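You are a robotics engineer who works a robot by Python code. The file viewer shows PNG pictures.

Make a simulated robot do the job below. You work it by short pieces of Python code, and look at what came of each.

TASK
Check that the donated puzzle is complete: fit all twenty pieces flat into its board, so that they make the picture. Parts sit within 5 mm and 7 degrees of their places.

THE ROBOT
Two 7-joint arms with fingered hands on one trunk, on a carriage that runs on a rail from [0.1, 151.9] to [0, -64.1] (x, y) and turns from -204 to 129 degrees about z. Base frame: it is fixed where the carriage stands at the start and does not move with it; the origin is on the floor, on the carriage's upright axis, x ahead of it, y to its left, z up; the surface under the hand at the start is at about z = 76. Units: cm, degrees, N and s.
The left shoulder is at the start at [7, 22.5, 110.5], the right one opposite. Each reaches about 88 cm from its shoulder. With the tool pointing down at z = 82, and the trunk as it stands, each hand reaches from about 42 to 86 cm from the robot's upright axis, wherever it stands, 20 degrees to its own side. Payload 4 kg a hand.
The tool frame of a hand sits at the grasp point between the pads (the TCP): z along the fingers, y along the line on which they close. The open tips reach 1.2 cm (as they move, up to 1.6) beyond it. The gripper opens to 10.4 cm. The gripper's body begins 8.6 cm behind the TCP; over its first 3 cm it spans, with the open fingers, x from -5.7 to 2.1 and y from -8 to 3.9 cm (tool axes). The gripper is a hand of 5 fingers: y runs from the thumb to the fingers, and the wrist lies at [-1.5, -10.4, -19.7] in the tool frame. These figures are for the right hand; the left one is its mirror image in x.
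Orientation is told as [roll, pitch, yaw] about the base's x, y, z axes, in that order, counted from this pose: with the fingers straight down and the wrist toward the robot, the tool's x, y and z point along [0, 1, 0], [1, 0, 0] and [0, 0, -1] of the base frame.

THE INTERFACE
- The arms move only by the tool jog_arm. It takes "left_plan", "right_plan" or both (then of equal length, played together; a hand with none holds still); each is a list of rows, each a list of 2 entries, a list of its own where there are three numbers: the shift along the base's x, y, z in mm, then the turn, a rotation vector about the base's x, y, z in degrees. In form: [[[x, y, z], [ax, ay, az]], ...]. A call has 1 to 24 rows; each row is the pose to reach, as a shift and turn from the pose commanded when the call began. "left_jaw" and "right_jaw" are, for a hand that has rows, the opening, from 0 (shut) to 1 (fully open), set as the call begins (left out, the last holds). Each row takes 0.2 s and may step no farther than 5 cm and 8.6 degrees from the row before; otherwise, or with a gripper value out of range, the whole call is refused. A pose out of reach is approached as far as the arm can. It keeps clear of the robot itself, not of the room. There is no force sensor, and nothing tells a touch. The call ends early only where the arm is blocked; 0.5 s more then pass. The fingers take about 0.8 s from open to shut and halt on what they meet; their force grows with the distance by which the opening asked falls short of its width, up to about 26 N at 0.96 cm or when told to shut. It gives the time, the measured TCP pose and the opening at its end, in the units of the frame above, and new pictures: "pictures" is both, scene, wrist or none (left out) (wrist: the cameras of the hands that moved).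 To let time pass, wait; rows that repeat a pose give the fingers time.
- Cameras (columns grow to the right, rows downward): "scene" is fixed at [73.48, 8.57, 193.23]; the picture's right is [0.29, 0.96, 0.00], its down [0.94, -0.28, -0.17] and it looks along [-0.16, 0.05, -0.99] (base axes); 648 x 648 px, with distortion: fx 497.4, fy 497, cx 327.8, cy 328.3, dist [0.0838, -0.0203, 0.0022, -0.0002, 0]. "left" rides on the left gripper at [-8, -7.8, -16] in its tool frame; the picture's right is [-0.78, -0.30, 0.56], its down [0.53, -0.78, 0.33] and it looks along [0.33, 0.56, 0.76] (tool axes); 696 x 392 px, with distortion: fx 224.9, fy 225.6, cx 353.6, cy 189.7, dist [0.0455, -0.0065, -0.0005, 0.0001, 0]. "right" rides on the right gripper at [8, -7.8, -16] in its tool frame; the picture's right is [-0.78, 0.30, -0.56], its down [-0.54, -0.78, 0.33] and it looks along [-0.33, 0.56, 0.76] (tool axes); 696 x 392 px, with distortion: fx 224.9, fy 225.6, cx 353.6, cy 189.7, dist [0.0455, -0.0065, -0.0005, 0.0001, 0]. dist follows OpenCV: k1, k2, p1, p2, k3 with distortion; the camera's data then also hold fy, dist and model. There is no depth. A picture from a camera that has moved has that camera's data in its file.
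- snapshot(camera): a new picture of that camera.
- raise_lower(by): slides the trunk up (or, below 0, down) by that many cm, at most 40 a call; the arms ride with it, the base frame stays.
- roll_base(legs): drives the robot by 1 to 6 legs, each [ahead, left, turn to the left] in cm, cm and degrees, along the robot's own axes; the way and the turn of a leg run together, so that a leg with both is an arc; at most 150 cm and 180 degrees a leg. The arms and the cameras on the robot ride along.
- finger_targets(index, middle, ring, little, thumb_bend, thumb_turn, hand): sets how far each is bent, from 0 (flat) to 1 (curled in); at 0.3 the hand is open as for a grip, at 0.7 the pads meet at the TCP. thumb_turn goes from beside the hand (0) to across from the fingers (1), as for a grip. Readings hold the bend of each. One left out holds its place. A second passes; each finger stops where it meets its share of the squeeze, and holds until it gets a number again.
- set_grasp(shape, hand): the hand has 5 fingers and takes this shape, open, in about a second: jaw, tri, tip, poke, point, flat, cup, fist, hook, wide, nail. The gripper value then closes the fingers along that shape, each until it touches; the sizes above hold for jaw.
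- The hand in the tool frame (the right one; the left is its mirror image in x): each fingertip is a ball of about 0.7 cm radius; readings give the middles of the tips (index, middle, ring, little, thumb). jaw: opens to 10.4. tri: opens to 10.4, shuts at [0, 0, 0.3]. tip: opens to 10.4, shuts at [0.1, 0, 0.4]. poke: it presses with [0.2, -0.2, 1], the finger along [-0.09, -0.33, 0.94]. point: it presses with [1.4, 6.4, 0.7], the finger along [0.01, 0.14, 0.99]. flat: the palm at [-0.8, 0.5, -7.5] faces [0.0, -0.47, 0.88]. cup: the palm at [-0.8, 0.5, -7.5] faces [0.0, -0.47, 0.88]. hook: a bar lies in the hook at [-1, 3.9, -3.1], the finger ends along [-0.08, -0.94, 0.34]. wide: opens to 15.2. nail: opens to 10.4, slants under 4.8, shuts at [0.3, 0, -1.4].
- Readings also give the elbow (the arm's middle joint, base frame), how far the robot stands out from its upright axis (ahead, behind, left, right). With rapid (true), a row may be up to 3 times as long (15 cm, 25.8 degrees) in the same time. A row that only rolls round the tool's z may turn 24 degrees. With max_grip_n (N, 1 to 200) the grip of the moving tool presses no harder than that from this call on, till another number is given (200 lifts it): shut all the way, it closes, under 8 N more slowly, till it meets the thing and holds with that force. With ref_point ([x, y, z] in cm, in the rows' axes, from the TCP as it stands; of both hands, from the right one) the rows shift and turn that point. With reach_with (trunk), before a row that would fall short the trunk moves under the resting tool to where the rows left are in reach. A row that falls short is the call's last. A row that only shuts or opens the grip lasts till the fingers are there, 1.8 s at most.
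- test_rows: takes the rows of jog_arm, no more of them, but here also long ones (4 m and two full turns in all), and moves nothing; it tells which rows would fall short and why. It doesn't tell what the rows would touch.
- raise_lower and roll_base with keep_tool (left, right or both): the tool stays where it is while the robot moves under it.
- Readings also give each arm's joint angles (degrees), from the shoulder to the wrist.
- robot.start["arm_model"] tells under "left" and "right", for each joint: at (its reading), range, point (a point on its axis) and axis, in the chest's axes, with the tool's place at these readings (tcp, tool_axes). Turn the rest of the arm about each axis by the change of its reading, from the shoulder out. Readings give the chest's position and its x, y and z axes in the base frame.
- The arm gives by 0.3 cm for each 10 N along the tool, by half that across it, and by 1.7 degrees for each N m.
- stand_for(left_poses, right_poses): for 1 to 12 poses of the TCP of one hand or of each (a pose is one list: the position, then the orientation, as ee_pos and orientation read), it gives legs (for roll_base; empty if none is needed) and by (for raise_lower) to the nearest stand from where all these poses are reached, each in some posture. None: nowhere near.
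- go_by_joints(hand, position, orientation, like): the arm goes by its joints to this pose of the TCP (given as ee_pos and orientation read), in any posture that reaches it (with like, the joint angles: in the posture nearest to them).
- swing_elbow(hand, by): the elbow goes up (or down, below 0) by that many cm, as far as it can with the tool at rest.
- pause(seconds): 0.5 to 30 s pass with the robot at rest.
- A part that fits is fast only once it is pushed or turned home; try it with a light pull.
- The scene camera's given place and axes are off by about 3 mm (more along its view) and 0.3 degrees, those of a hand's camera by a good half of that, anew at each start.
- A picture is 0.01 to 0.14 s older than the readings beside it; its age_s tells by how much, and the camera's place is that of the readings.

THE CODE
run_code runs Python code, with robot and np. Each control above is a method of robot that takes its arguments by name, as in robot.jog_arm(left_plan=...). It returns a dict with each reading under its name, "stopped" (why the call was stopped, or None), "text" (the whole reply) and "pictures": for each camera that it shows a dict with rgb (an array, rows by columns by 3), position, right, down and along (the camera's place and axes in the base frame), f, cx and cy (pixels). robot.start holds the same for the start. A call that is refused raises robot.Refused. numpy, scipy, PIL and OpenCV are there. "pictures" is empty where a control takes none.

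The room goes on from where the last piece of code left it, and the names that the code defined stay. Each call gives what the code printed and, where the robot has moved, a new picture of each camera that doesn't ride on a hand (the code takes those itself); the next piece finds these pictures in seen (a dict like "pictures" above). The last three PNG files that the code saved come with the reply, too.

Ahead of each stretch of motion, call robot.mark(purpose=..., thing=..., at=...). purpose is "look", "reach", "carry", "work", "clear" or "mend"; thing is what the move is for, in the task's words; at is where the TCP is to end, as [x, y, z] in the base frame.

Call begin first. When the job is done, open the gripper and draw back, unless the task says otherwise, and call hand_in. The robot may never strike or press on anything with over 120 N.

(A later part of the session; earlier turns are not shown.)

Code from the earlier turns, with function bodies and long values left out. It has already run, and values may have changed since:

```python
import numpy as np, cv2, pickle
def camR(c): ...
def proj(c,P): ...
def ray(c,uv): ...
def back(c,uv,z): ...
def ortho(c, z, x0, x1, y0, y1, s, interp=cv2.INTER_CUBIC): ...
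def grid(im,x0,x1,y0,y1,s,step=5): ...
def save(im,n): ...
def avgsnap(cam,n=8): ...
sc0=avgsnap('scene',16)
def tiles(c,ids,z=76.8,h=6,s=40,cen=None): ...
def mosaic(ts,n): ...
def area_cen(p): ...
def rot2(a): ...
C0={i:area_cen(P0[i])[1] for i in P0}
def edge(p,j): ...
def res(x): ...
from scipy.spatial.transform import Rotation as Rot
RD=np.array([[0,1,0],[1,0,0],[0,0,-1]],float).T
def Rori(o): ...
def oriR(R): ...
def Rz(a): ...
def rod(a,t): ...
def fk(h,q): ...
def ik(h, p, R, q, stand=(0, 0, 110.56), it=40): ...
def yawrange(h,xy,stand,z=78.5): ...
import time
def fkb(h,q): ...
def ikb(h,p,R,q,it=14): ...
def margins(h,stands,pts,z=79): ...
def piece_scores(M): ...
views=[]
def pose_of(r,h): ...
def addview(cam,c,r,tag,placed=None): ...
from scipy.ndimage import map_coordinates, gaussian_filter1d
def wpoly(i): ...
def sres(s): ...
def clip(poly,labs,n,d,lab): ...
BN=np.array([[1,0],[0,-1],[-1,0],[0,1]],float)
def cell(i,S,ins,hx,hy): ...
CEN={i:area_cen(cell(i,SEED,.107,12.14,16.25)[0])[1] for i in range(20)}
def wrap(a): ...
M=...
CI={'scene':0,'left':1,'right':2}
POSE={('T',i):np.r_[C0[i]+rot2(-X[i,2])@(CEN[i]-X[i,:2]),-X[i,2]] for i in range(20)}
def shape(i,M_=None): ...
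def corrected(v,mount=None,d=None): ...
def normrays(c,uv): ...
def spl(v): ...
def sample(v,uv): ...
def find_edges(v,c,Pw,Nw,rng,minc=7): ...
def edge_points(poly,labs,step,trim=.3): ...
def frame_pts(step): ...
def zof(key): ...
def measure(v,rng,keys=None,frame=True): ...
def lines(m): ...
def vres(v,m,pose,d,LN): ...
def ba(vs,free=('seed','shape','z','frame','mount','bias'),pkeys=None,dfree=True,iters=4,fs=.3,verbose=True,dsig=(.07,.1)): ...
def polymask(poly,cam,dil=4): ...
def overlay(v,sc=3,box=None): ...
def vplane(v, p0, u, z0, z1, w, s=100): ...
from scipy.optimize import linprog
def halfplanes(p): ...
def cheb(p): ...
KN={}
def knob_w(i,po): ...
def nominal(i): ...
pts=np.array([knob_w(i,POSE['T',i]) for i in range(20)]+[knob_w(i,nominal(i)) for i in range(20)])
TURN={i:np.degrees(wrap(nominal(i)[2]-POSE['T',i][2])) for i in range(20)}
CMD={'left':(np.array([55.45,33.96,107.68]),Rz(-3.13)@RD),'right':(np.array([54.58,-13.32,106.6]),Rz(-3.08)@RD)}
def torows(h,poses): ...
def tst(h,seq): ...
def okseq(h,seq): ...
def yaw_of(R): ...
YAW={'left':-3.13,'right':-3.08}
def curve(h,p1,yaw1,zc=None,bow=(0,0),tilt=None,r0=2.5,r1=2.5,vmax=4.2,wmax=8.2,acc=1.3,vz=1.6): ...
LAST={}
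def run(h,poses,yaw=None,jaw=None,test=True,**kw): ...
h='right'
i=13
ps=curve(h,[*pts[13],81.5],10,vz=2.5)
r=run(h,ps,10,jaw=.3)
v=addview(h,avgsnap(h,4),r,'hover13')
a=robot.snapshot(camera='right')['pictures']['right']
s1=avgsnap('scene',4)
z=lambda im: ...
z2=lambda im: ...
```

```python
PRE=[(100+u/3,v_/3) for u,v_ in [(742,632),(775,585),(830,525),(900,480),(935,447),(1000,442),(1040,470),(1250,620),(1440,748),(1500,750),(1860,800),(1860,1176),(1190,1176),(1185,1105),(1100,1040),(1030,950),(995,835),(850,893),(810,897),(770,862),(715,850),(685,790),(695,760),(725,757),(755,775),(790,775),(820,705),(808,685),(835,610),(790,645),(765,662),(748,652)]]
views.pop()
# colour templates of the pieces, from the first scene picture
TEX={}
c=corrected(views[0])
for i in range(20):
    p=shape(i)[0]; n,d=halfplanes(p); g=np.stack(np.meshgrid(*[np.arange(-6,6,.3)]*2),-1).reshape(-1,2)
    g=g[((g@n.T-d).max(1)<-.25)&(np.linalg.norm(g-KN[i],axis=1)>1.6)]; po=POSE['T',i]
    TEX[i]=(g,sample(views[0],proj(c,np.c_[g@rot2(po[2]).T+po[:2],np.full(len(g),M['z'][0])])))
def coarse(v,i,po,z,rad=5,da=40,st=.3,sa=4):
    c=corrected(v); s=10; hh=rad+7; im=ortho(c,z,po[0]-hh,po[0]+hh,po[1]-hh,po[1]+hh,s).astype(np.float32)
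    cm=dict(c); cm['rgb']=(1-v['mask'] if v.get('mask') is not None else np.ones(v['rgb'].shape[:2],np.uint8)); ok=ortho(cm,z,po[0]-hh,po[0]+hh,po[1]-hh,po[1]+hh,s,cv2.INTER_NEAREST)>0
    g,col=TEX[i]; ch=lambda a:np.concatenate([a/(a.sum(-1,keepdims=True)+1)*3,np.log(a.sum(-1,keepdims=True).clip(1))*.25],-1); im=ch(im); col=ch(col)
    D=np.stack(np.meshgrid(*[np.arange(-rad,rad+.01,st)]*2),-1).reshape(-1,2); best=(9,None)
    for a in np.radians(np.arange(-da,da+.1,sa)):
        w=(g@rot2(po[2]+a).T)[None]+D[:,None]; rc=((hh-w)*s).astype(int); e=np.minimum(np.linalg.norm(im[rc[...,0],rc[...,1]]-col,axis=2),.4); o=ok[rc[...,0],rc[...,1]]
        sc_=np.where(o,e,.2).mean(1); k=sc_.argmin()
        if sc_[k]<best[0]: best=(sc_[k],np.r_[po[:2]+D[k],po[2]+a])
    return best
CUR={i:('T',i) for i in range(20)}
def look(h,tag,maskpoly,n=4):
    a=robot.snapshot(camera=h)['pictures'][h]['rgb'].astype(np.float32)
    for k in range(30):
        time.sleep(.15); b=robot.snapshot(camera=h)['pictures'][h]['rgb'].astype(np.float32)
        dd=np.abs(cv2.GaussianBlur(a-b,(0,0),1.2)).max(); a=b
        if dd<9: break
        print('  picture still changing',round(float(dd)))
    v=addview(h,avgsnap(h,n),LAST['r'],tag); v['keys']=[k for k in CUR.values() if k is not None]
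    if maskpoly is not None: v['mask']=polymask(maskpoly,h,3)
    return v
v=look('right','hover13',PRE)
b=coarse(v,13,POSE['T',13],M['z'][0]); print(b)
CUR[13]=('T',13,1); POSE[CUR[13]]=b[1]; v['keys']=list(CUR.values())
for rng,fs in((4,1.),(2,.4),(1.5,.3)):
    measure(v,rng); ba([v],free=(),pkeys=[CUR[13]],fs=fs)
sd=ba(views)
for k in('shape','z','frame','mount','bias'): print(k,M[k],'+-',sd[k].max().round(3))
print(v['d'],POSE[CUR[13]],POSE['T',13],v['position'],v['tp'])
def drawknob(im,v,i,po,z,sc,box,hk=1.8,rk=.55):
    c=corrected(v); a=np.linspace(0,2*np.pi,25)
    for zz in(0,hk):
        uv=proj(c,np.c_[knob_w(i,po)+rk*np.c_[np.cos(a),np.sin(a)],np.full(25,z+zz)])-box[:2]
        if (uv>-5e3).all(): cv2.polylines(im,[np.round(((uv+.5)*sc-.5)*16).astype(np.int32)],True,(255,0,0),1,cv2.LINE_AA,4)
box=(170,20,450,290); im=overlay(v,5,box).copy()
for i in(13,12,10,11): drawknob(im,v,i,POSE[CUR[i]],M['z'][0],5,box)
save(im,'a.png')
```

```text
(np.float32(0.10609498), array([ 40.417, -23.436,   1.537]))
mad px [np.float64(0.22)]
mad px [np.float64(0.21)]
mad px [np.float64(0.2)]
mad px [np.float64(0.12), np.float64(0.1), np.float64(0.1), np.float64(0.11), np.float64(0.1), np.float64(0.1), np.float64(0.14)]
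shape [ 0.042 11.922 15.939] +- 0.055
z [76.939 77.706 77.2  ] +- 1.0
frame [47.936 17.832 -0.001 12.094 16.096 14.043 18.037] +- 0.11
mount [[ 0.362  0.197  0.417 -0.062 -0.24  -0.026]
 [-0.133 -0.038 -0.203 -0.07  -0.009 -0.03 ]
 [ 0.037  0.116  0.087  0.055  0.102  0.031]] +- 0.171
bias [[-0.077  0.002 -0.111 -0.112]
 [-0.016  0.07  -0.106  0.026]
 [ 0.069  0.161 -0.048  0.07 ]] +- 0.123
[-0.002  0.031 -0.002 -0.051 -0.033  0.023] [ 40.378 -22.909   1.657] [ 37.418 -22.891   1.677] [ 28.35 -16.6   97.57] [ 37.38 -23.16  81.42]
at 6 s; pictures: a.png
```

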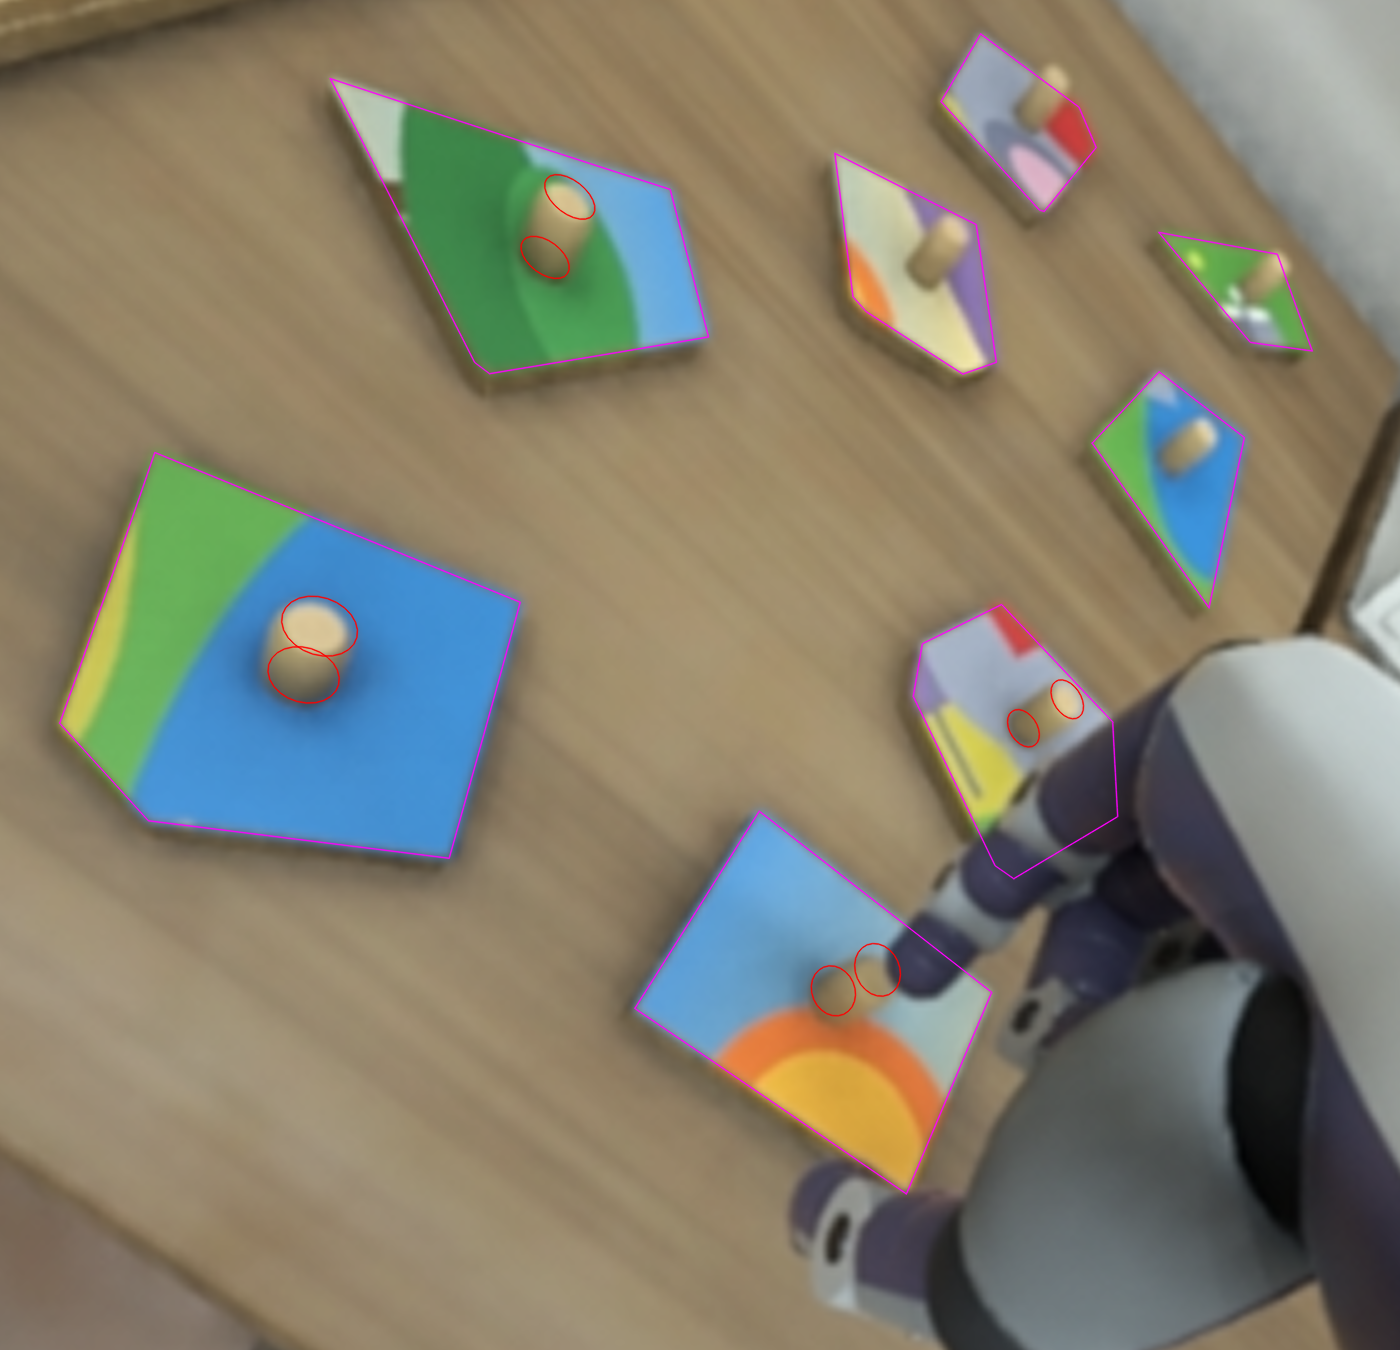

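```python
from scipy.spatial import ConvexHull
def knob_sil(c,kw,z,r0=.62,r1=.5,hk=1.7):
    a=np.linspace(0,2*np.pi,40,endpoint=False); ci=np.c_[np.cos(a),np.sin(a)]
    P=np.vstack([np.c_[kw+r*ci,np.full(40,z+zz)] for r,zz in((r0,0),(r0,hk-.25),(r1,hk))]); uv=proj(c,P)
    if (uv<0).any(): return None
    p=uv[ConvexHull(uv).vertices]; p=np.vstack([p,p[:1]]); s=np.r_[0,np.cumsum(np.linalg.norm(np.diff(p,axis=0),axis=1))]
    ss=np.linspace(0,s[-1],49); q=np.c_[np.interp(ss,s,p[:,0]),np.interp(ss,s,p[:,1])][:-1]; t=np.roll(q,-1,0)-np.roll(q,1,0); t/=np.linalg.norm(t,axis=1)[:,None]
    return q,np.c_[t[:,1],-t[:,0]],s[-1]
def knob_score(i,vs,D,**kw):
    tot=np.zeros(len(D))
    for v in vs:
        ks=[k for k in v['keys'] if k[1]==i]
        if not ks: continue
        po=POSE[ks[0]]; c=corrected(v); z=zof(ks[0]); k0=knob_w(i,po); S=knob_sil(c,k0,z,**kw)
        if S is None: continue
        q,n,per=S; H,W=v['rgb'].shape[:2]
        if q[:,0].max()>W-5 or q[:,1].max()>H-5 or q.min()<5: continue
        ok=np.ones(len(q),bool) if v.get('mask') is None else v['mask'][q[:,1].astype(int),q[:,0].astype(int)]==0
        if ok.mean()<.6: continue
        sh=proj(c,np.c_[k0+D@rot2(po[2]).T,np.full(len(D),z+.8)])-proj(c,np.r_[k0,z+.8]); u=q[None]+sh[:,None]
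        g=np.linalg.norm(sample(v,u+.7*n)-sample(v,u-.7*n),axis=2)
        tot+=(np.sqrt(g)*ok).mean(1)*per/40
    return tot
def fit_knob(i,vs,rad=.3,**kw):
    D=np.stack(np.meshgrid(*[np.arange(-rad,rad+.001,.025)]*2),-1).reshape(-1,2); s=knob_score(i,vs,D,**kw); return D[s.argmax()],s.max()
for r0,r1,hk in[(.55,.45,1.7),(.6,.5,1.7),(.65,.5,1.7),(.6,.5,1.6),(.6,.5,1.8),(.65,.5,1.8),(.6,.6,1.6)]:
    print(r0,r1,hk,sum(fit_knob(i,[v],r0=r0,r1=r1,hk=hk)[1] for i in(10,12,8,9))/r0**.5)
save(np.hstack([vplane(v,knob_w(i,POSE[CUR[i]]),(lambda d:np.array([d[1],-d[0]])/np.linalg.norm(d))(POSE[CUR[i]][:2]-v['position'][:2]),75.5,80,1.5,130) for i in(10,9,8,11)]),'a.png')
```

```text
0.55 0.45 1.7 44.29418707593879
0.6 0.5 1.7 45.757426191476405
0.65 0.5 1.7 44.01756617761193
0.6 0.5 1.6 43.676889615932815
0.6 0.5 1.8 46.87497642851051
0.65 0.5 1.8 44.22589784443828
0.6 0.6 1.6 45.616138211350794
at 6 s; pictures: a.png
```

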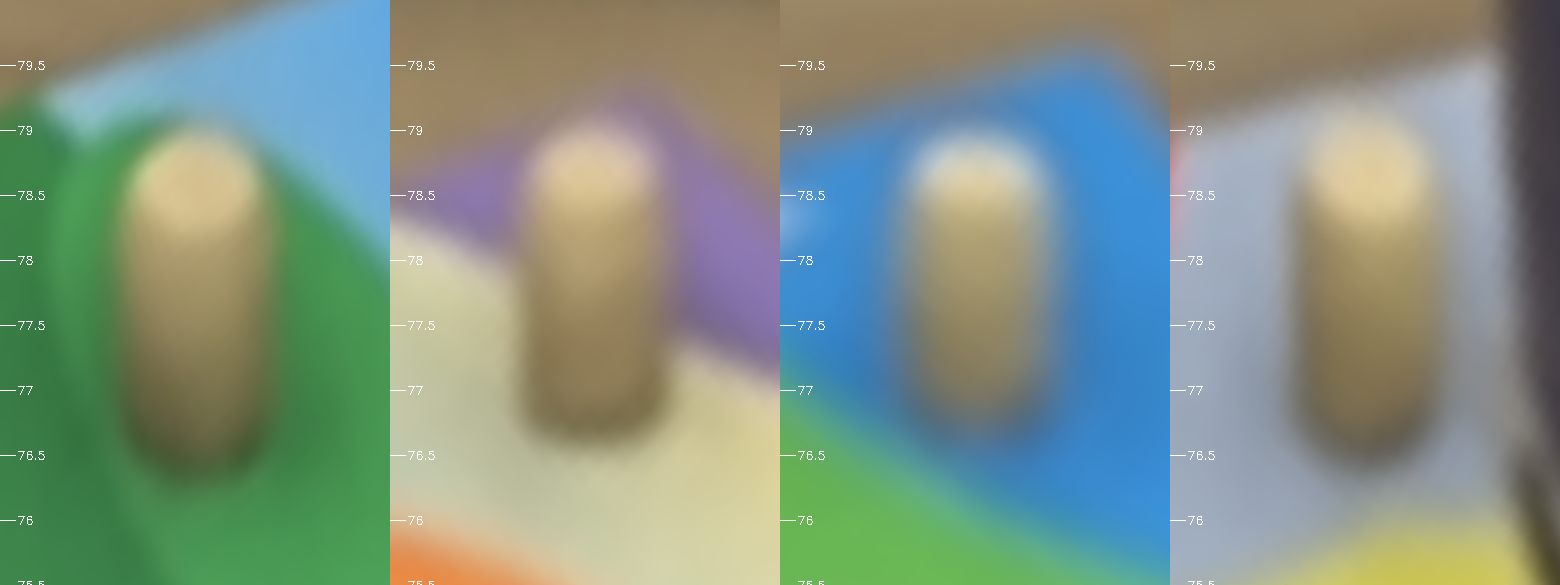

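```python
KW=dict(r0=.6,r1=.5,hk=1.8)
for i in range(20):
    d,s_=fit_knob(i,views,**KW); KN[i]=KN[i]+d; print(i,d.round(2),round(s_,1),end='; ')
print()
def true_tcp(v): d=v.get('d',np.zeros(6)); return v['tp']+d[:3],Rot.from_rotvec(np.radians(d[3:])).as_matrix()@v['tR']
h='right'; i=13
tp,tR=true_tcp(v); off=tp-CMD[h][0]; print(off)
goal=np.r_[knob_w(i,POSE[CUR[i]]),M['z'][0]+1.45]-tR@np.array([0,-.05,0])-off
robot.mark(purpose='mend',thing='puzzle piece (sun corner), which slid 3 cm',at=goal.round(1).tolist())
ps=curve(h,goal,10,zc=CMD[h][0][2],r1=1.2); print([p.round(1) for p,_ in ps])
r=run(h,ps,10)
v=look(h,'down13',PRE); measure(v,2); ba([v],free=(),pkeys=[],fs=.4); measure(v,1.5); ba([v],free=(),pkeys=[]); print(v['d'])
tp,tR=true_tcp(v); print('knob in tool',tR.T@(np.r_[knob_w(i,POSE[CUR[i]]),M['z'][0]]-tp))
box=(250,130,450,330); im=overlay(v,6,box).copy(); drawknob(im,v,i,POSE[CUR[i]],M['z'][0],6,box,rk=.6); save(im,'a.png')
```

```text
0 [0.13 0.08] 9.5; 1 [0.08 0.08] 8.9; 2 [ 0.   -0.05] 14.6; 3 [ 0.03 -0.1 ] 27.5; 4 [ 0.05 -0.05] 22.6; 5 [0.   0.08] 29.3; 6 [0.   0.03] 40.3; 7 [0.05 0.03] 33.2; 8 [0. 0.] 26.2; 9 [-0.05  0.05] 35.2; 10 [-0.05 -0.12] 39.3; 11 [ 0.05 -0.05] 19.0; 12 [0.05 0.08] 32.6; 13 [-0.07  0.15] 8.9; 14 [-0.07 -0.02] 13.8; 15 [0.03 0.08] 14.3; 16 [-0.1   0.08] 15.1; 17 [ 0.08 -0.02] 5.2; 18 [-0.02 -0.1 ] 10.2; 19 [-0.02  0.05] 4.7; 
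[ 0.198 -0.018 -0.082]
[array([ 37.7, -23.1,  81.5]), array([ 39.2, -23.1,  81.4]), array([ 39.9, -23.1,  80.3]), array([ 39.9, -23.1,  79. ]), array([ 39.9, -23.1,  78.5])]
t 7.4 right rows 5 at [ 40.1  -23.08  78.49] [-0.3, 0.1, 9.9] err [0.16 0.06 0.02] [-0.3  0.  -0.1] w 3.15 tips [-0.06, 2.28, 0.44] [-0.05, -2.43, 0.31] chest z 110.48
  picture still changing 14
  picture still changing 23
  picture still changing 23
  picture still changing 14
  picture still changing 21
mad px [np.float64(0.17)]
mad px [np.float64(0.15)]
[-0.032  0.127 -0.04   0.016  0.041  0.055]
knob in tool [-0.209 -0.009  1.511]
at 7 s; pictures: scene, a.png
```

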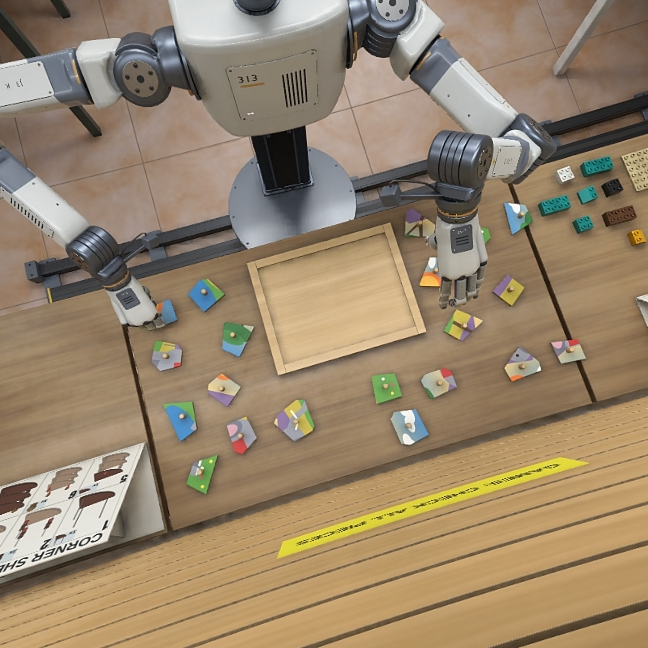

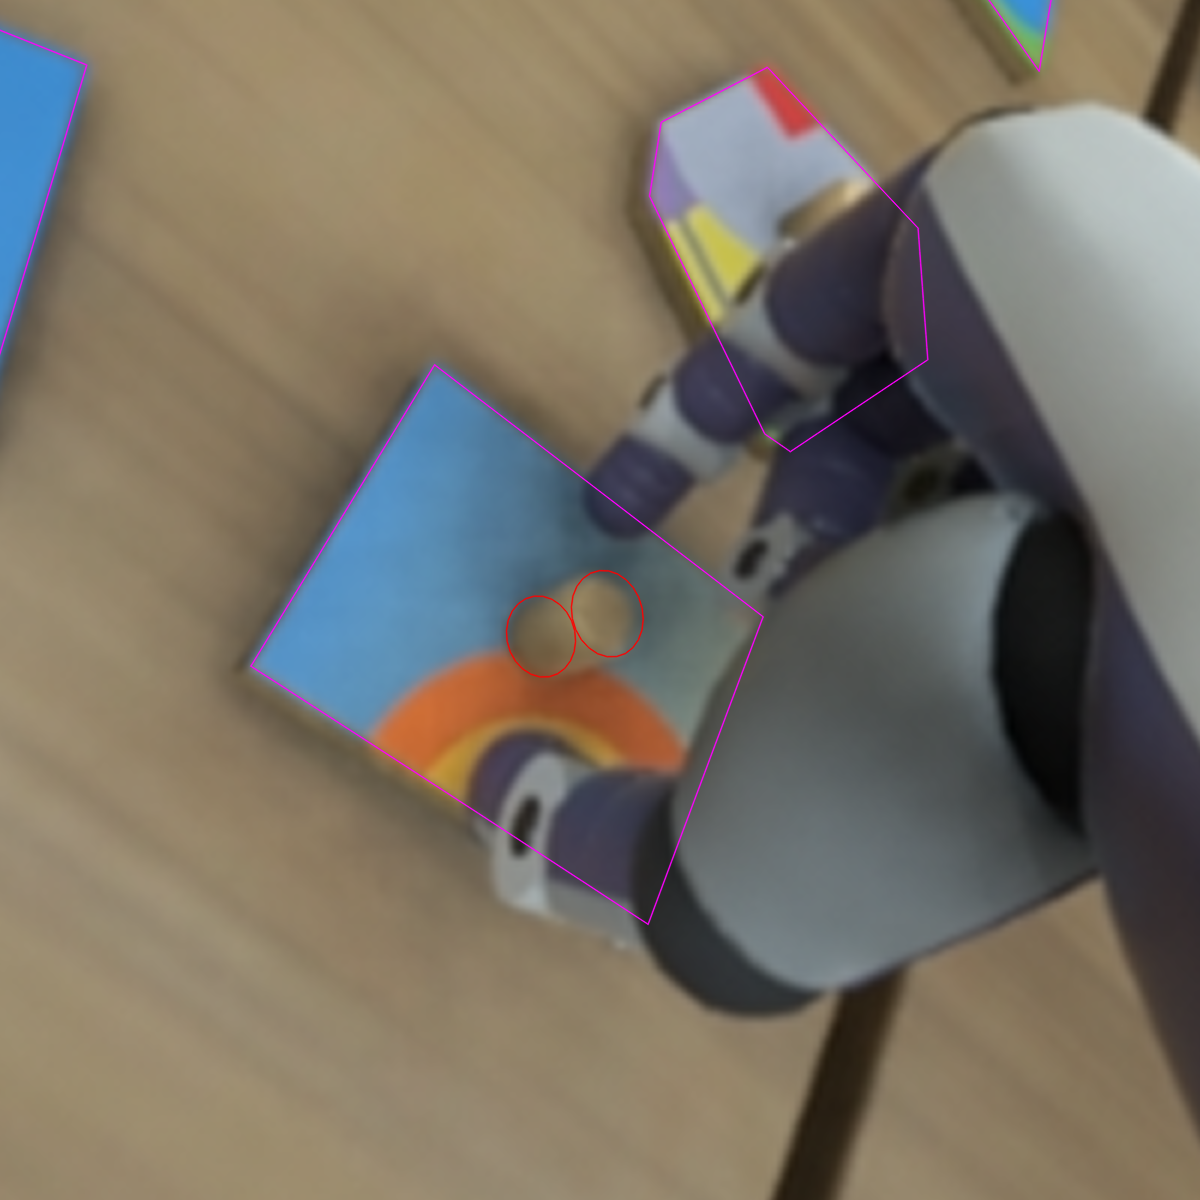

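```python
for w in views:
    if w['cam']!='scene': print(w['cam'],w['tag'],w['tR'].T@(w['position']-w['tp']),(camR(w)@w['tR']).ravel().round(4))
for k in range(4):
    s=robot.snapshot(camera='right'); c=s['pictures']['right']; print(c['position'],c['along'],c['age_s']); time.sleep(.3)
print(s['text'])
```

```text
left start [ -8.072  -7.73  -15.904] [-0.777 -0.296  0.556  0.535 -0.777  0.333  0.333  0.556  0.762]
right start [  8.04  -7.74 -16.06] [-0.776  0.297 -0.556 -0.535 -0.776  0.333 -0.333  0.556  0.762]
left rolled [ -8.007  -7.785 -16.08 ] [-0.776 -0.296  0.557  0.534 -0.778  0.331  0.335  0.555  0.762]
right rolled [  7.943  -7.596 -16.02 ] [-0.777  0.295 -0.556 -0.534 -0.777  0.333 -0.334  0.555  0.761]
right hover13 [  7.972  -7.754 -16.178] [-0.778  0.295 -0.555 -0.533 -0.778  0.332 -0.334  0.554  0.763]
right down13 [  7.881  -7.682 -15.988] [-0.777  0.295 -0.556 -0.533 -0.777  0.334 -0.333  0.556  0.762]
[ 31.19 -16.55  94.45] [ 0.604 -0.237 -0.761] 0.043
[ 31.19 -16.55  94.45] [ 0.604 -0.237 -0.761] 0.043
[ 31.19 -16.55  94.45] [ 0.604 -0.237 -0.761] 0.043
[ 31.19 -16.55  94.45] [ 0.604 -0.237 -0.761] 0.043
taken
at 7 s; pictures: none, as the robot has not moved
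```

```python
MR={};MP={}
for hh,sg in(('right',1),('left',-1)):
    Rm=np.array([[-.7767,.2960*sg,-.5560*sg],[-.5340*sg,-.7775,.3325],[-.3335*sg,.5555,.7619]]); U,S_,Vt=np.linalg.svd(Rm); MR[hh]=U@Vt; MP[hh]=np.array([8.*sg,-7.75,-16.])
def settp(c):
    h=c['cam']; c['tR']=camR(c).T@MR[h]; c['tp']=c['position']-c['tR']@MP[h]
def addview(cam,c,r,tag):
    c=dict(c); c['cam']=cam; c['tag']=tag; c['reading']={k:v for k,v in r.items() if k not in('pictures','text','arm_model')}
    if cam!='scene': settp(c); c['cmd']=CMD[cam]
    views.append(c); return c
for w in views:
    if w['cam']!='scene': settp(w)
sd=ba(views)
for w in views[-2:]: print(true_tcp(w)[0],oriR(true_tcp(w)[1]))
tp,tR=true_tcp(v); print('knob in tool',tR.T@(np.r_[knob_w(i,POSE[CUR[i]]),M['z'][0]]-tp),CMD[h][0],M['z'])
robot.mark(purpose='reach',thing='puzzle piece (sun corner)',at=CMD[h][0].round(1).tolist())
r=run(h,[CMD[h]],jaw=0,max_grip_n=8,test=False)
v=look(h,'grip13',None); v['keys']=[k for k in v['keys']]
box=(250,130,450,330); im=overlay(v,6,box).copy(); save(im,'a.png')
```

```text
mad px [np.float64(0.12), np.float64(0.1), np.float64(0.1), np.float64(0.11), np.float64(0.1), np.float64(0.1), np.float64(0.12), np.float64(0.13)]
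[ 37.362 -23.197  81.592] [-0.203  0.045  9.923]
[ 40.182 -23.087  78.457] [-0.236  0.076  9.914]
knob in tool [-0.045 -0.009  1.482] [ 39.945 -23.142  78.472] [76.976 77.737 77.2  ]
t 9.3 right rows 1 at [ 40.07 -23.08  78.53] [-0.3, 0.1, 9.9] err [0.13 0.06 0.06] [-0.3  0.  -0.1] w 0.85 tips [0.23, 0.78, 0.47] [-0.01, -1.4, 0.19] chest z 110.48
  picture still changing 20
at 9 s; pictures: scene, a.png
```

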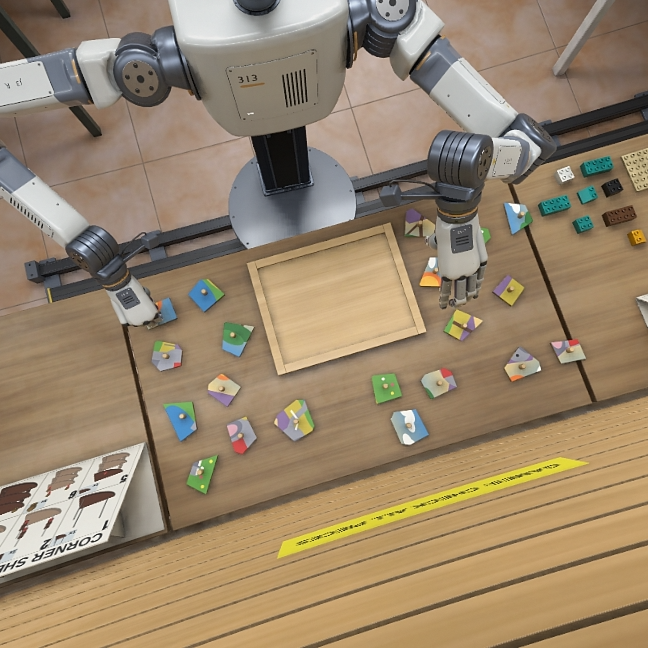

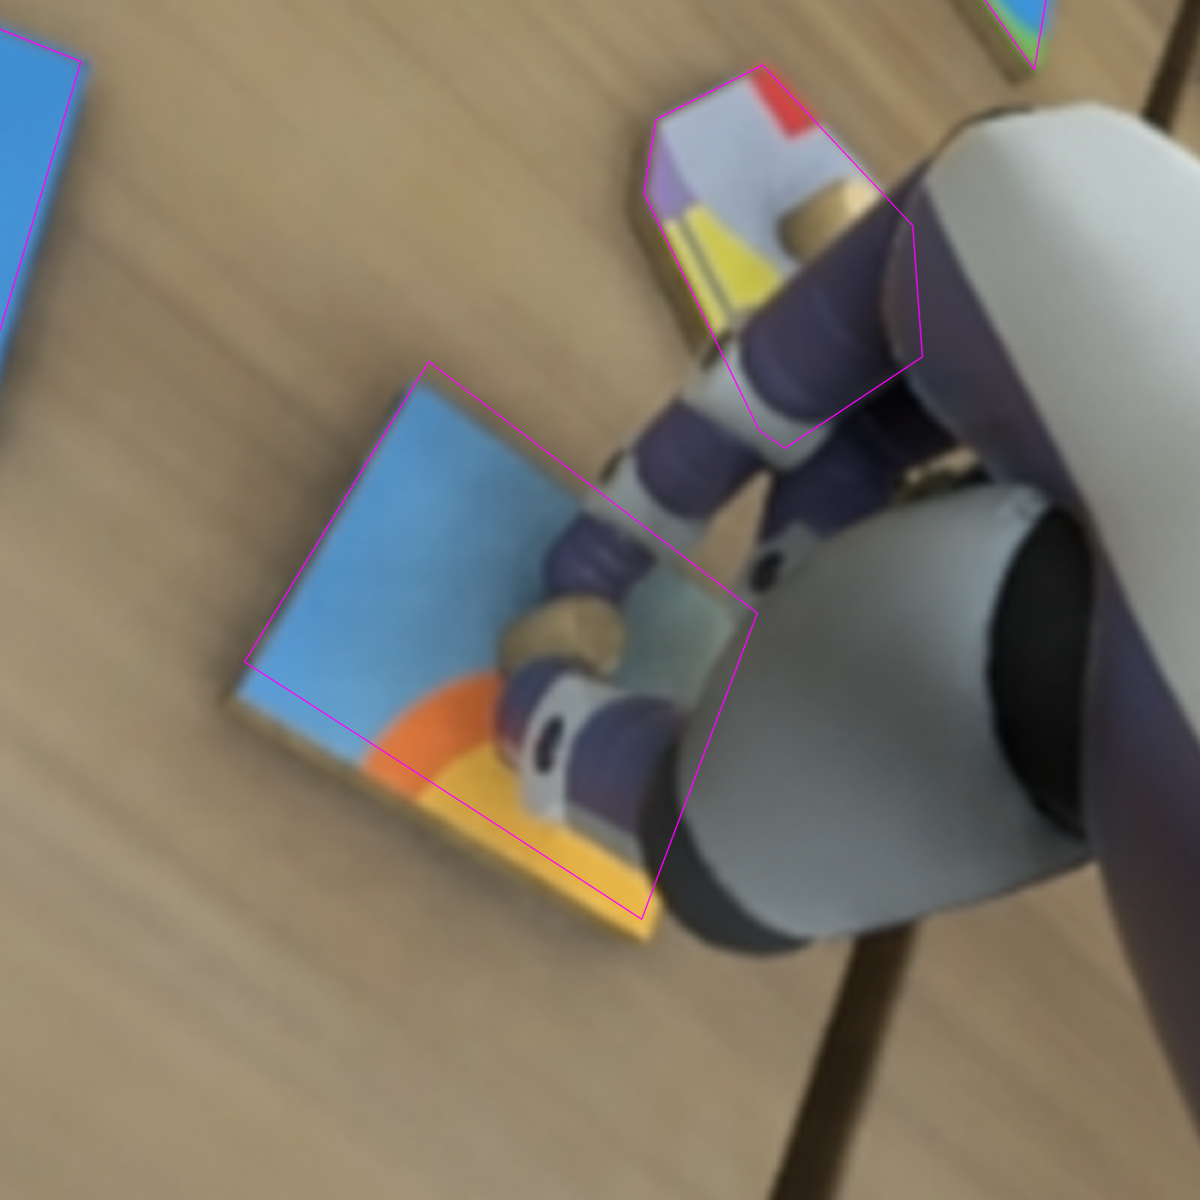

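```python
HOLD=[(250+u/6,130+v_/6) for u,v_ in [(497,640),(540,598),(550,545),(580,510),(610,455),(690,380),(740,310),(800,260),(880,200),(930,145),(975,112),(1090,100),(1150,120)]]+PRE[7:15]+[(250+u/6,130+v_/6) for u,v_ in [(1130,1060),(1090,865),(940,915),(810,940),(760,957),(690,930),(640,865),(560,825),(525,805),(520,765),(497,730)]]
INT={}
def inner_edges(i,v,key):
    c=corrected(v); po=POSE[key]; z=zof(key); s=25; ax=np.arange(-6,6,1/s); G=np.stack(np.meshgrid(ax,ax,indexing='ij'),-1)
    W=lambda g:np.concatenate([g@rot2(po[2]).T+po[:2],np.full(g.shape[:-1]+(1,),z)],-1)
    uv=proj(c,W(G)); im=cv2.GaussianBlur(sample(v,uv).astype(np.float32),(0,0),1.5)
    gx,gy=np.gradient(im,axis=0),np.gradient(im,axis=1); a=(gx*gx).sum(2);b=(gx*gy).sum(2);d=(gy*gy).sum(2)
    ang=.5*np.arctan2(2*b,a-d); mag=np.sqrt((a+d)/2+np.sqrt((a-d)**2/4+b*b)); I,J=np.indices(mag.shape)
    f=lambda sg:map_coordinates(mag,[I+sg*np.cos(ang),J+sg*np.sin(ang)],order=1)
    n,dd=halfplanes(shape(i)[0]); ok=(mag>=f(1))&(mag>f(-1))&(mag>3.5)&((G@n.T-dd).max(2)<-.4)
    m=v['mask'].copy(); S=knob_sil(c,knob_w(i,po),z,**KW)
    if S is not None: cv2.fillPoly(m,[np.round(S[0]+S[1]*4).astype(np.int32)],1)
    q=np.clip(np.round(uv).astype(int),0,[695,391]); ok&=m[q[...,1],q[...,0]]==0
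    P=G[ok];N=np.c_[np.cos(ang[ok]),np.sin(ang[ok])]
    if len(P):
        _,u=np.unique(np.round(P/.17),axis=0,return_index=True); P,N=P[u],N[u]
        idx,uv,k,con=find_edges(v,c,W(P),np.c_[N@rot2(po[2]).T,np.zeros(len(N))],1.,minc=12)
        if len(idx): INT[i]=((back(c,uv,z)[:,:2]-po[:2])@rot2(po[2]),N[idx]); return
    INT[i]=(np.zeros((0,2)),np.zeros((0,2)))
def fit_cam(v,rngs=((3,.8),(1.5,.3),(1.5,.25)),pkeys=(),verbose=False):
    for rng,fs in rngs: measure(v,rng); sd=ba([v],free=(),pkeys=list(pkeys),fs=fs,verbose=False,dsig=(.15,.2),iters=3)
    return sd
# held pose: (t,R): knob base and piece axes in the tool frame
def held_world(v,H):
    tp,tR=true_tcp(v); return tp+tR@H[0],tR@H[1]
def fit_held(v,i,H0,sig=(.3,.3,.05,3,3,5),rngs=((5,1.5),(3,.6),(1.5,.3),(1.5,.25))):
    c=corrected(v); Rc=np.array([c['right'],c['down'],c['along']]); P,N,Lb=edge_points(*shape(i),.17); no=len(P)
    if i in INT: P=np.vstack([P,INT[i][0]]); N=np.vstack([N,INT[i][1]])
    P=np.c_[P-KN[i],np.zeros(len(P))]; N=np.c_[N,np.zeros(len(N))]; x=np.zeros(6); bi=M['bias'][CI[v['cam']]]
    mk=lambda x:(H0[0]+x[:3],Rot.from_rotvec(np.radians(x[3:])).as_matrix()@H0[1])
    for rng,fs in rngs:
        t,R=held_world(v,mk(x)); Pw=P@R.T+t; Nw=N@R.T; idx,uv,k,con=find_edges(v,c,Pw,Nw,rng); dr=normrays(v,uv)@Rc
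        sv=np.clip(((c['position']-Pw[idx])*Nw[idx]).sum(1)/(c['position'][2]-t[2])*k*.7,0,1); b=np.where(idx<no,bi[0]*(1-sv)+bi[1]*sv,0)
        def f(x):
            t,R=held_world(v,mk(x)); o=(c['position']-t)@R; d=dr@R; q=o-d*(o[2]/d[:,2:])
            return (((q-P[idx])*N[idx]).sum(1)*k-b)*np.minimum(1,con/25)
        for it in range(4):
            r=f(x); J=np.stack([(f(x+1e-4*e)-r)/1e-4 for e in np.eye(6)],1); w=1/(1+(r/fs)**2)/.45**2; pw=1/np.array(sig)**2
            Hs=J.T@(J*w[:,None])+np.diag(pw); x-=np.linalg.solve(Hs,J.T@(w*r)+pw*x)
    v['heldpts']=uv; H=mk(x); t,R=held_world(v,H)
    print('held: change',x.round(2),'sd',np.sqrt(np.diag(np.linalg.inv(Hs))).round(2),'n',len(r),'mad %.2f'%(1.48*np.median(np.abs(r))),'in tool',H[0].round(2),'tilt',np.degrees(R[:2,2]).round(1),'z %.2f'%t[2])
    return H
def flat_to_held(v,i,po,z):
    tp,tR=true_tcp(v); return tR.T@(np.r_[knob_w(i,po),z]-tp),tR.T@Rz(np.degrees(po[2]))
def held_pose2(v,i,H):
    t,R=held_world(v,H); cen=t+R@np.r_[-KN[i],0]; return np.r_[cen[:2],np.arctan2(R[1,0]-R[0,1],R[0,0]+R[1,1])],t[2]
def held_poly(v,i,H,dz=0):
    t,R=held_world(v,H); p=shape(i)[0]-KN[i]; return np.c_[p,np.full(len(p),dz)]@R.T+t
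def show(v,i=None,H=None,box=(230,130,430,330),sc=5):
    if v['cam']=='left': box=(707-box[2],box[1],707-box[0],box[3])
    im=overlay(v,sc,box).copy()
    if H is not None:
        P=held_poly(v,i,H); uv=proj(corrected(v),np.vstack([np.linspace(P[j],P[(j+1)%len(P)],8) for j in range(len(P))]))-box[:2]
        cv2.polylines(im,[np.round(((uv+.5)*sc-.5)*16).astype(np.int32)],True,(255,255,0),1,cv2.LINE_AA,4)
        for u in v.get('heldpts',[]): cv2.circle(im,tuple(np.round((u-box[:2]+.5)*sc-.5).astype(int).tolist()),1,(255,0,0),-1)
    return im
vh=[w for w in views if w['tag']=='hover13'][0]; inner_edges(13,vh,CUR[13]); print(len(INT[13][0]))
key=CUR[13]; CUR[13]=None; v['keys']=[k for k in CUR.values() if k]; v['mask']=polymask(HOLD,h,3); fit_cam(v); print(true_tcp(v)[0])
H0=flat_to_held(v,13,POSE[key],M['z'][0]); H0=(np.r_[.11,-.31,H0[0][2]],H0[1])
HELD=fit_held(v,13,H0); save(show(v,13,HELD),'a.png')
```

```text
61
[ 40.135 -23.092  78.508]
held: change [-0.11 -0.   -0.02  0.72 -0.33 -1.51] sd [0.02 0.02 0.04 0.46 0.87 0.25] n 104 mad 0.06 in tool [ 0.   -0.31  1.51] tilt [0.7 0.5] z 77.00
at 9 s; pictures: a.png
```

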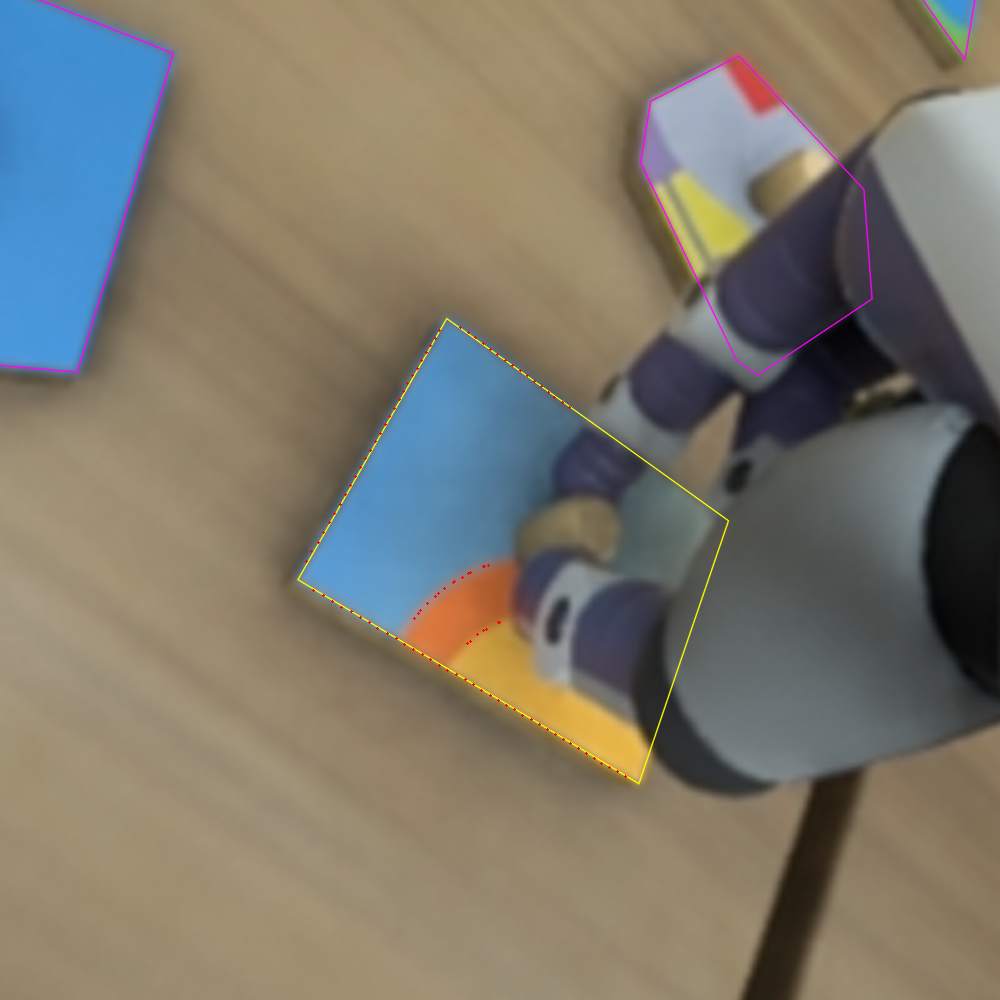

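```python
M['shape']=np.array([.05,11.95,15.95]); M['frame'][3:5]=[12.1,16.1]
v['mask']=polymask(HOLD,h,3)
for w in views: measure(w,1.5)
sd=ba(views,free=('seed','z','mount','bias','frame')); print(M['z'],M['frame'],M['mount'],M['bias'])
M['z'][2]=M['z'][0]+1.0
ORDER=[13,9,12,8,10,4,7,16,18,19,14,15,1,2,3,17,0,5,11,6]
PLACED=[]
def to_board(po): f=M['frame']; return np.r_[rot2(-f[2])@(po[:2]-f[:2]),wrap(po[2]-f[2])]
def from_board(pb): f=M['frame']; return np.r_[f[:2]+rot2(f[2])@pb[:2],pb[2]+f[2]]
def bpoly(i,pb): return shape(i)[0]@rot2(pb[2]).T+pb[:2]
def layout(gf=.03,cap=.3,dev=.27,verbose=False):
    todo=[i for i in ORDER if i not in PLACED]; ix={i:8*a for a,i in enumerate(todo)}; n=8*len(todo)+1   # final xy, insert xy, clearance, |dev|, |slide|
    PG={i:bpoly(i,to_board(POSE[CUR[i]]) if i in PLACED else np.r_[CEN[i],0]) for i in range(20)}; A=[];b=[]
    def add(d,rhs):
        r=np.zeros(n)
        for k,val in d: r[k:k+np.size(val)]+=val
        A.append(r); b.append(rhs)
    for a,i in enumerate(todo):
        o=ix[i]
        for nn,lim in zip(BN,[12.1,16.1,12.1,16.1]):
            g=lim-(PG[i]@nn).max()
            if g<1.5: add([(o,nn)],g-gf); add([(o+2,nn),(o+4,1)],g)
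        for k in PLACED+todo[:a]:
            nn=M['seed'][k]-M['seed'][i]; nn/=np.linalg.norm(nn); g=(PG[k]@nn).min()-(PG[i]@nn).max()
            if g>1.2: continue
            ex=[(ix[k],-nn)] if k in ix else []
            add([(o,nn)]+ex,g-gf); add([(o+2,nn),(o+4,1)]+ex,g)
        for t in np.arange(16)*np.pi/8:
            u=np.array([np.cos(t),np.sin(t)]); add([(o,u),(o+5,-1)],0); add([(o+2,u),(o,-u),(o+6,-1)],0); add([(o+2,u)],.9)
        add([(n-1,1),(o+4,-1)],0); add([(o+5,1),(o+7,-1)],dev)
    cost=np.r_[np.tile([0,0,0,0,-1,.25,.1,30],len(todo)),-10]; bd=([(None,None)]*4+[(None,cap),(0,None),(0,None),(0,None)])*len(todo)+[(None,None)]
    s=linprog(cost,np.array(A),np.array(b),bounds=bd)
    if s.x is None: return layout(gf-.02,cap,dev,verbose)
    out={i:(s.x[o:o+2],s.x[o+2:o+4],s.x[o+4]) for i,o in ix.items()}
    if verbose:
        for i in todo: print(i,'final',out[i][0].round(2),'insert',out[i][1].round(2),'room %.2f'%out[i][2])
    return out
LAY=layout(verbose=True)
def hand_for(i,H,po,z,level=0.):
    """TCP position, yaw that put the held piece at planar pose po (top of the knob's foot at z), tool kept upright"""
    Rp=RD@H[1]; a=np.arctan2(Rp[1,0]-Rp[0,1],Rp[0,0]+Rp[1,1]); yaw=np.degrees(wrap(po[2]-a))
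    return np.r_[knob_w(i,po),z]-Rz(yaw)@RD@H[0],yaw
fit_cam(v); HELD=fit_held(v,13,HELD,sig=(.3,.3,.02,.5,.5,5))
goal,yw=hand_for(i,HELD,from_board(np.r_[CEN[i]+LAY[i][1],0]),M['z'][2]+1.3) if i==13 else (None,None)
print(i,goal,yw)
```

```text
mad px [np.float64(0.12), np.float64(0.1), np.float64(0.11), np.float64(0.11), np.float64(0.1), np.float64(0.11), np.float64(0.11), np.float64(0.12), np.float64(0.12)]
[76.955 77.715 77.2  ] [47.987 17.812 -0.    12.093 16.095 14.041 18.035] [[ 0.393  0.227  0.404 -0.073 -0.253 -0.074]
 [-0.14  -0.085 -0.197 -0.088 -0.028 -0.063]
 [ 0.035  0.063  0.123  0.092  0.079 -0.013]] [[-0.074  0.016 -0.11  -0.111]
 [ 0.007  0.063 -0.083  0.007]
 [ 0.075  0.234 -0.06   0.086]]
13 final [ 0.01 -0.01] insert [-0.15  0.15] room 0.30
9 final [ 0.08 -0.12] insert [-0.19  0.15] room 0.30
12 final [-0.12 -0.05] insert [0.15 0.15] room 0.30
8 final [-0.08  0.02] insert [0.15 0.2 ] room 0.30
10 final [0.05 0.08] insert [-0.15 -0.15] room 0.30
4 final [-0.12  0.09] insert [ 0.15 -0.15] room 0.30
7 final [-0.12  0.02] insert [ 0.15 -0.17] room 0.30
16 final [ 0.09 -0.08] insert [-0.15  0.34] room 0.30
18 final [0.04 0.07] insert [-0.15 -0.22] room 0.30
19 final [0.11 0.12] insert [-0.09 -0.15] room 0.30
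14 final [0.02 0.12] insert [-0.05 -0.04] room 0.19
15 final [ 0.01 -0.12] insert [-0.02  0.06] room 0.21
1 final [ 0.12 -0.2 ] insert [-0.04  0.12] room 0.30
2 final [0.05 0.18] insert [-0.12 -0.13] room 0.30
3 final [-0. -0.] insert [-0.04  0.  ] room 0.19
17 final [-0.12 -0.  ] insert [0.32 0.06] room 0.30
0 final [ 0.05 -0.01] insert [-0.2  -0.04] room 0.30
5 final [-0.01 -0.07] insert [-0.   -0.03] room 0.19
11 final [-0.05  0.11] insert [-0.03  0.04] room 0.19
6 final [-0. -0.] insert [-0.03  0.02] room 0.19
held: change [-0.04 -0.03  0.01 -0.07 -0.02  0.04] sd [0.01 0.01 0.02 0.32 0.44 0.19] n 103 mad 0.11 in tool [-0.04 -0.34  1.51] tilt [0.6 0.5] z 76.99
13 [56.292  4.32  80.769] -86.53607671755637
at 9 s; pictures: none, as the robot has not moved
```

```python
_sh=shape
SH={k:_sh(k) for k in range(20)}
def bpoly(i,pb): return SH[i][0]@rot2(pb[2]).T+pb[:2]
ARM={k:('right' if k in(13,9,12,8,10,4,7,5,11,6) else 'left') for k in range(20)}
def score(o):
    global ORDER
    ORDER=o; L=layout(cap=.35); c=np.array([L[k][2] for k in L]); sw=sum(ARM[a]!=ARM[b] for a,b in zip(o,o[1:]))
    return c.min()*3+np.minimum(c,.3).mean()*3-.012*sw,c.min(),sw
rng_=np.random.default_rng(0); best=[13,9,12,8,10,4,7,16,18,3,19,14,15,1,2,17,0,5,11,6]; bs=score(best); print(bs); t0=time.time(); cur,cs=best,bs
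while time.time()-t0<150:
    o=list(cur); a=rng_.integers(1,20); k=o.pop(a); o.insert(rng_.integers(1,20),k); s_=score(o)
    if s_[0]>=cs[0]-.004*rng_.random(): cur,cs=o,s_
    if cs[0]>bs[0]: best,bs=cur,cs
print(best,bs,[ARM[k][0] for k in best]); ORDER=best; LAY=layout(verbose=True)
```

```text
(np.float64(1.4618822892384435), np.float64(0.21877273401750544), 2)
[13, 10, 12, 9, 8, 4, 15, 7, 5, 16, 17, 1, 18, 3, 0, 6, 11, 14, 19, 2] (np.float64(1.6379550107227683), np.float64(0.27359941632022405), 5) ['r', 'r', 'r', 'r', 'r', 'r', 'l', 'r', 'r', 'l', 'l', 'l', 'l', 'l', 'l', 'r', 'r', 'l', 'l', 'l']
13 final [ 0.05 -0.01] insert [-0.15  0.15] room 0.30
10 final [0.1  0.12] insert [-0.15 -0.15] room 0.30
12 final [-0.12 -0.03] insert [0.15 0.15] room 0.30
9 final [ 0.12 -0.12] insert [-0.15  0.15] room 0.30
8 final [-0.12 -0.09] insert [0.15 0.22] room 0.30
4 final [-0.08  0.12] insert [ 0.15 -0.15] room 0.30
15 final [ 0.02 -0.1 ] insert [-0.02  0.9 ] room 0.27
7 final [-0.12  0.2 ] insert [ 0.15 -0.13] room 0.30
5 final [ 0.02 -0.17] insert [0.15 0.15] room 0.30
16 final [ 0.05 -0.08] insert [-0.15  0.38] room 0.30
17 final [-0.12 -0.16] insert [0.15 0.13] room 0.30
1 final [-0.06 -0.15] insert [0.07 0.55] room 0.30
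18 final [0.12 0.2 ] insert [-0.15 -0.2 ] room 0.30
3 final [ 0.12 -0.15] insert [-0.12  0.1 ] room 0.27
0 final [ 0.19 -0.19] insert [-0.07  0.06] room 0.30
6 final [-0.05 -0.23] insert [0.06 0.21] room 0.28
11 final [-0.17 -0.21] insert [0.27 0.1 ] room 0.30
14 final [-0.12  0.08] insert [ 0.65 -0.12] room 0.27
19 final [-0.18  0.12] insert [-0.02 -0.12] room 0.27
2 final [-0. -0.] insert [-0.01 -0.02] room 0.27
at 9 s; pictures: none, as the robot has not moved
```

```python
ORDER=[13,9,12,8,10,4,7,16,18,3,19,14,15,1,2,17,0,5,11,6]; LAY=layout()
NAME={13:'sun corner',9:'sunset and mountain',12:'pond corner',8:'pond',10:'treetop corner',4:'flower corner',7:'hind feet',16:'sun and cloud',18:'cloud and tree',3:'clouds',19:'branches',14:'tree trunk',15:'field and mountain',1:"elephant's eye",2:"elephant's back",17:'front legs',0:'top of the ear',5:'trunk and tusks',11:'hind body',6:'ear and saddle'}
def thing(i): return 'puzzle piece (%s)'%NAME[i]
def offs(v):
    tp,tR=true_tcp(v); p,R=v['cmd']; return tp-p,np.degrees(Rot.from_matrix(tR@R.T).as_rotvec())
def try_curves(h,goal,yw,zc,bows=((0,0),(3,0),(6,0),(9,0),(-3,0),(-6,0)),**kw):
    for bw in bows:
        ps=curve(h,goal,yw,zc=zc,bow=bw,**kw); q=ps if len(ps)<=24 else ps[1::2]+ps[-1:]
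        t=robot.test_rows(**{h+'_plan':torows(h,q)})
        if 'every row is in reach' in t['text']: return ps
    raise RuntimeError(t['text'])
def run_long(h,ps,yw,**kw):
    if len(ps)<=24: return run(h,ps,yw,test=False,**kw)
    raise RuntimeError('too long %d'%len(ps))
i=13
goal,yw=hand_for(i,HELD,from_board(np.r_[CEN[i]+LAY[i][1],0]),M['z'][2]+1.3); o,_=offs(v); goal=goal-o
ps=try_curves(h,goal,yw,84.)
robot.mark(purpose='carry',thing=thing(i),at=(goal-[0,0,1.3]).round(1).tolist())
r=run_long(h,ps,yw); print(r['right_joint angles'])
v=look(h,'over13',HOLD)
def mask_held(v,i,H,base):
    P=np.vstack([held_poly(v,i,H),held_poly(v,i,H,-.8)]); uv=proj(corrected(v),P); m=np.zeros((392,696),np.uint8)
    cv2.fillPoly(m,[np.round(uv[ConvexHull(uv).vertices]).astype(np.int32)],1); return np.maximum(base,cv2.dilate(m,np.ones((7,7),np.uint8)))
def fit_over(v,i,H,pkeys=(),sig=(.2,.2,.04,3,3,3)):
    base=polymask(HOLD,v['cam'],3); v['mask']=base; H=fit_held(v,i,H,sig)
    v['mask']=mask_held(v,i,H,base); sd=fit_cam(v,pkeys=pkeys); return H,sd
H2,sd=fit_over(v,i,HELD); print(sd[0],v['d'],offs(v))
po,z=held_pose2(v,i,H2); pb=to_board(po); print('rel nominal',pb[:2]-CEN[i],np.degrees(pb[2]),z,'want',LAY[i][1])
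save(show(v,i,H2,(100,0,500,392),4),'a.png')
```

```text
t 13.8 right rows 20 at [56.18  4.46 80.75] [-0.2, -0.1, -86.4] err [0.08 0.17 0.02] [-0.1  0.2  0.1] w 0.85 tips [0.23, 0.78, 0.47] [-0.01, -1.4, 0.19] chest z 110.44
[87.2, 11.3, -103.4, 79.0, -107.8, 108.5, -29.4]
held: change [ 0.01 -0.    0.02  0.61  0.74  0.47] sd [0.02 0.02 0.04 0.45 0.87 0.27] n 104 mad 0.12 in tool [-0.03 -0.34  1.53] tilt [-0.5 -1.2] z 79.39
[0.005 0.009 0.011 0.027 0.03  0.017] [ 0.06  -0.263 -0.026 -0.053  0.146 -0.054] (array([ 0.111, -0.084,  0.163]), array([-0.114,  0.171,  0.041]))
rel nominal [-0.227  0.039] -0.42162055393010334 79.36292877467609 want [-0.15  0.15]
at 14 s; pictures: scene, a.png
```

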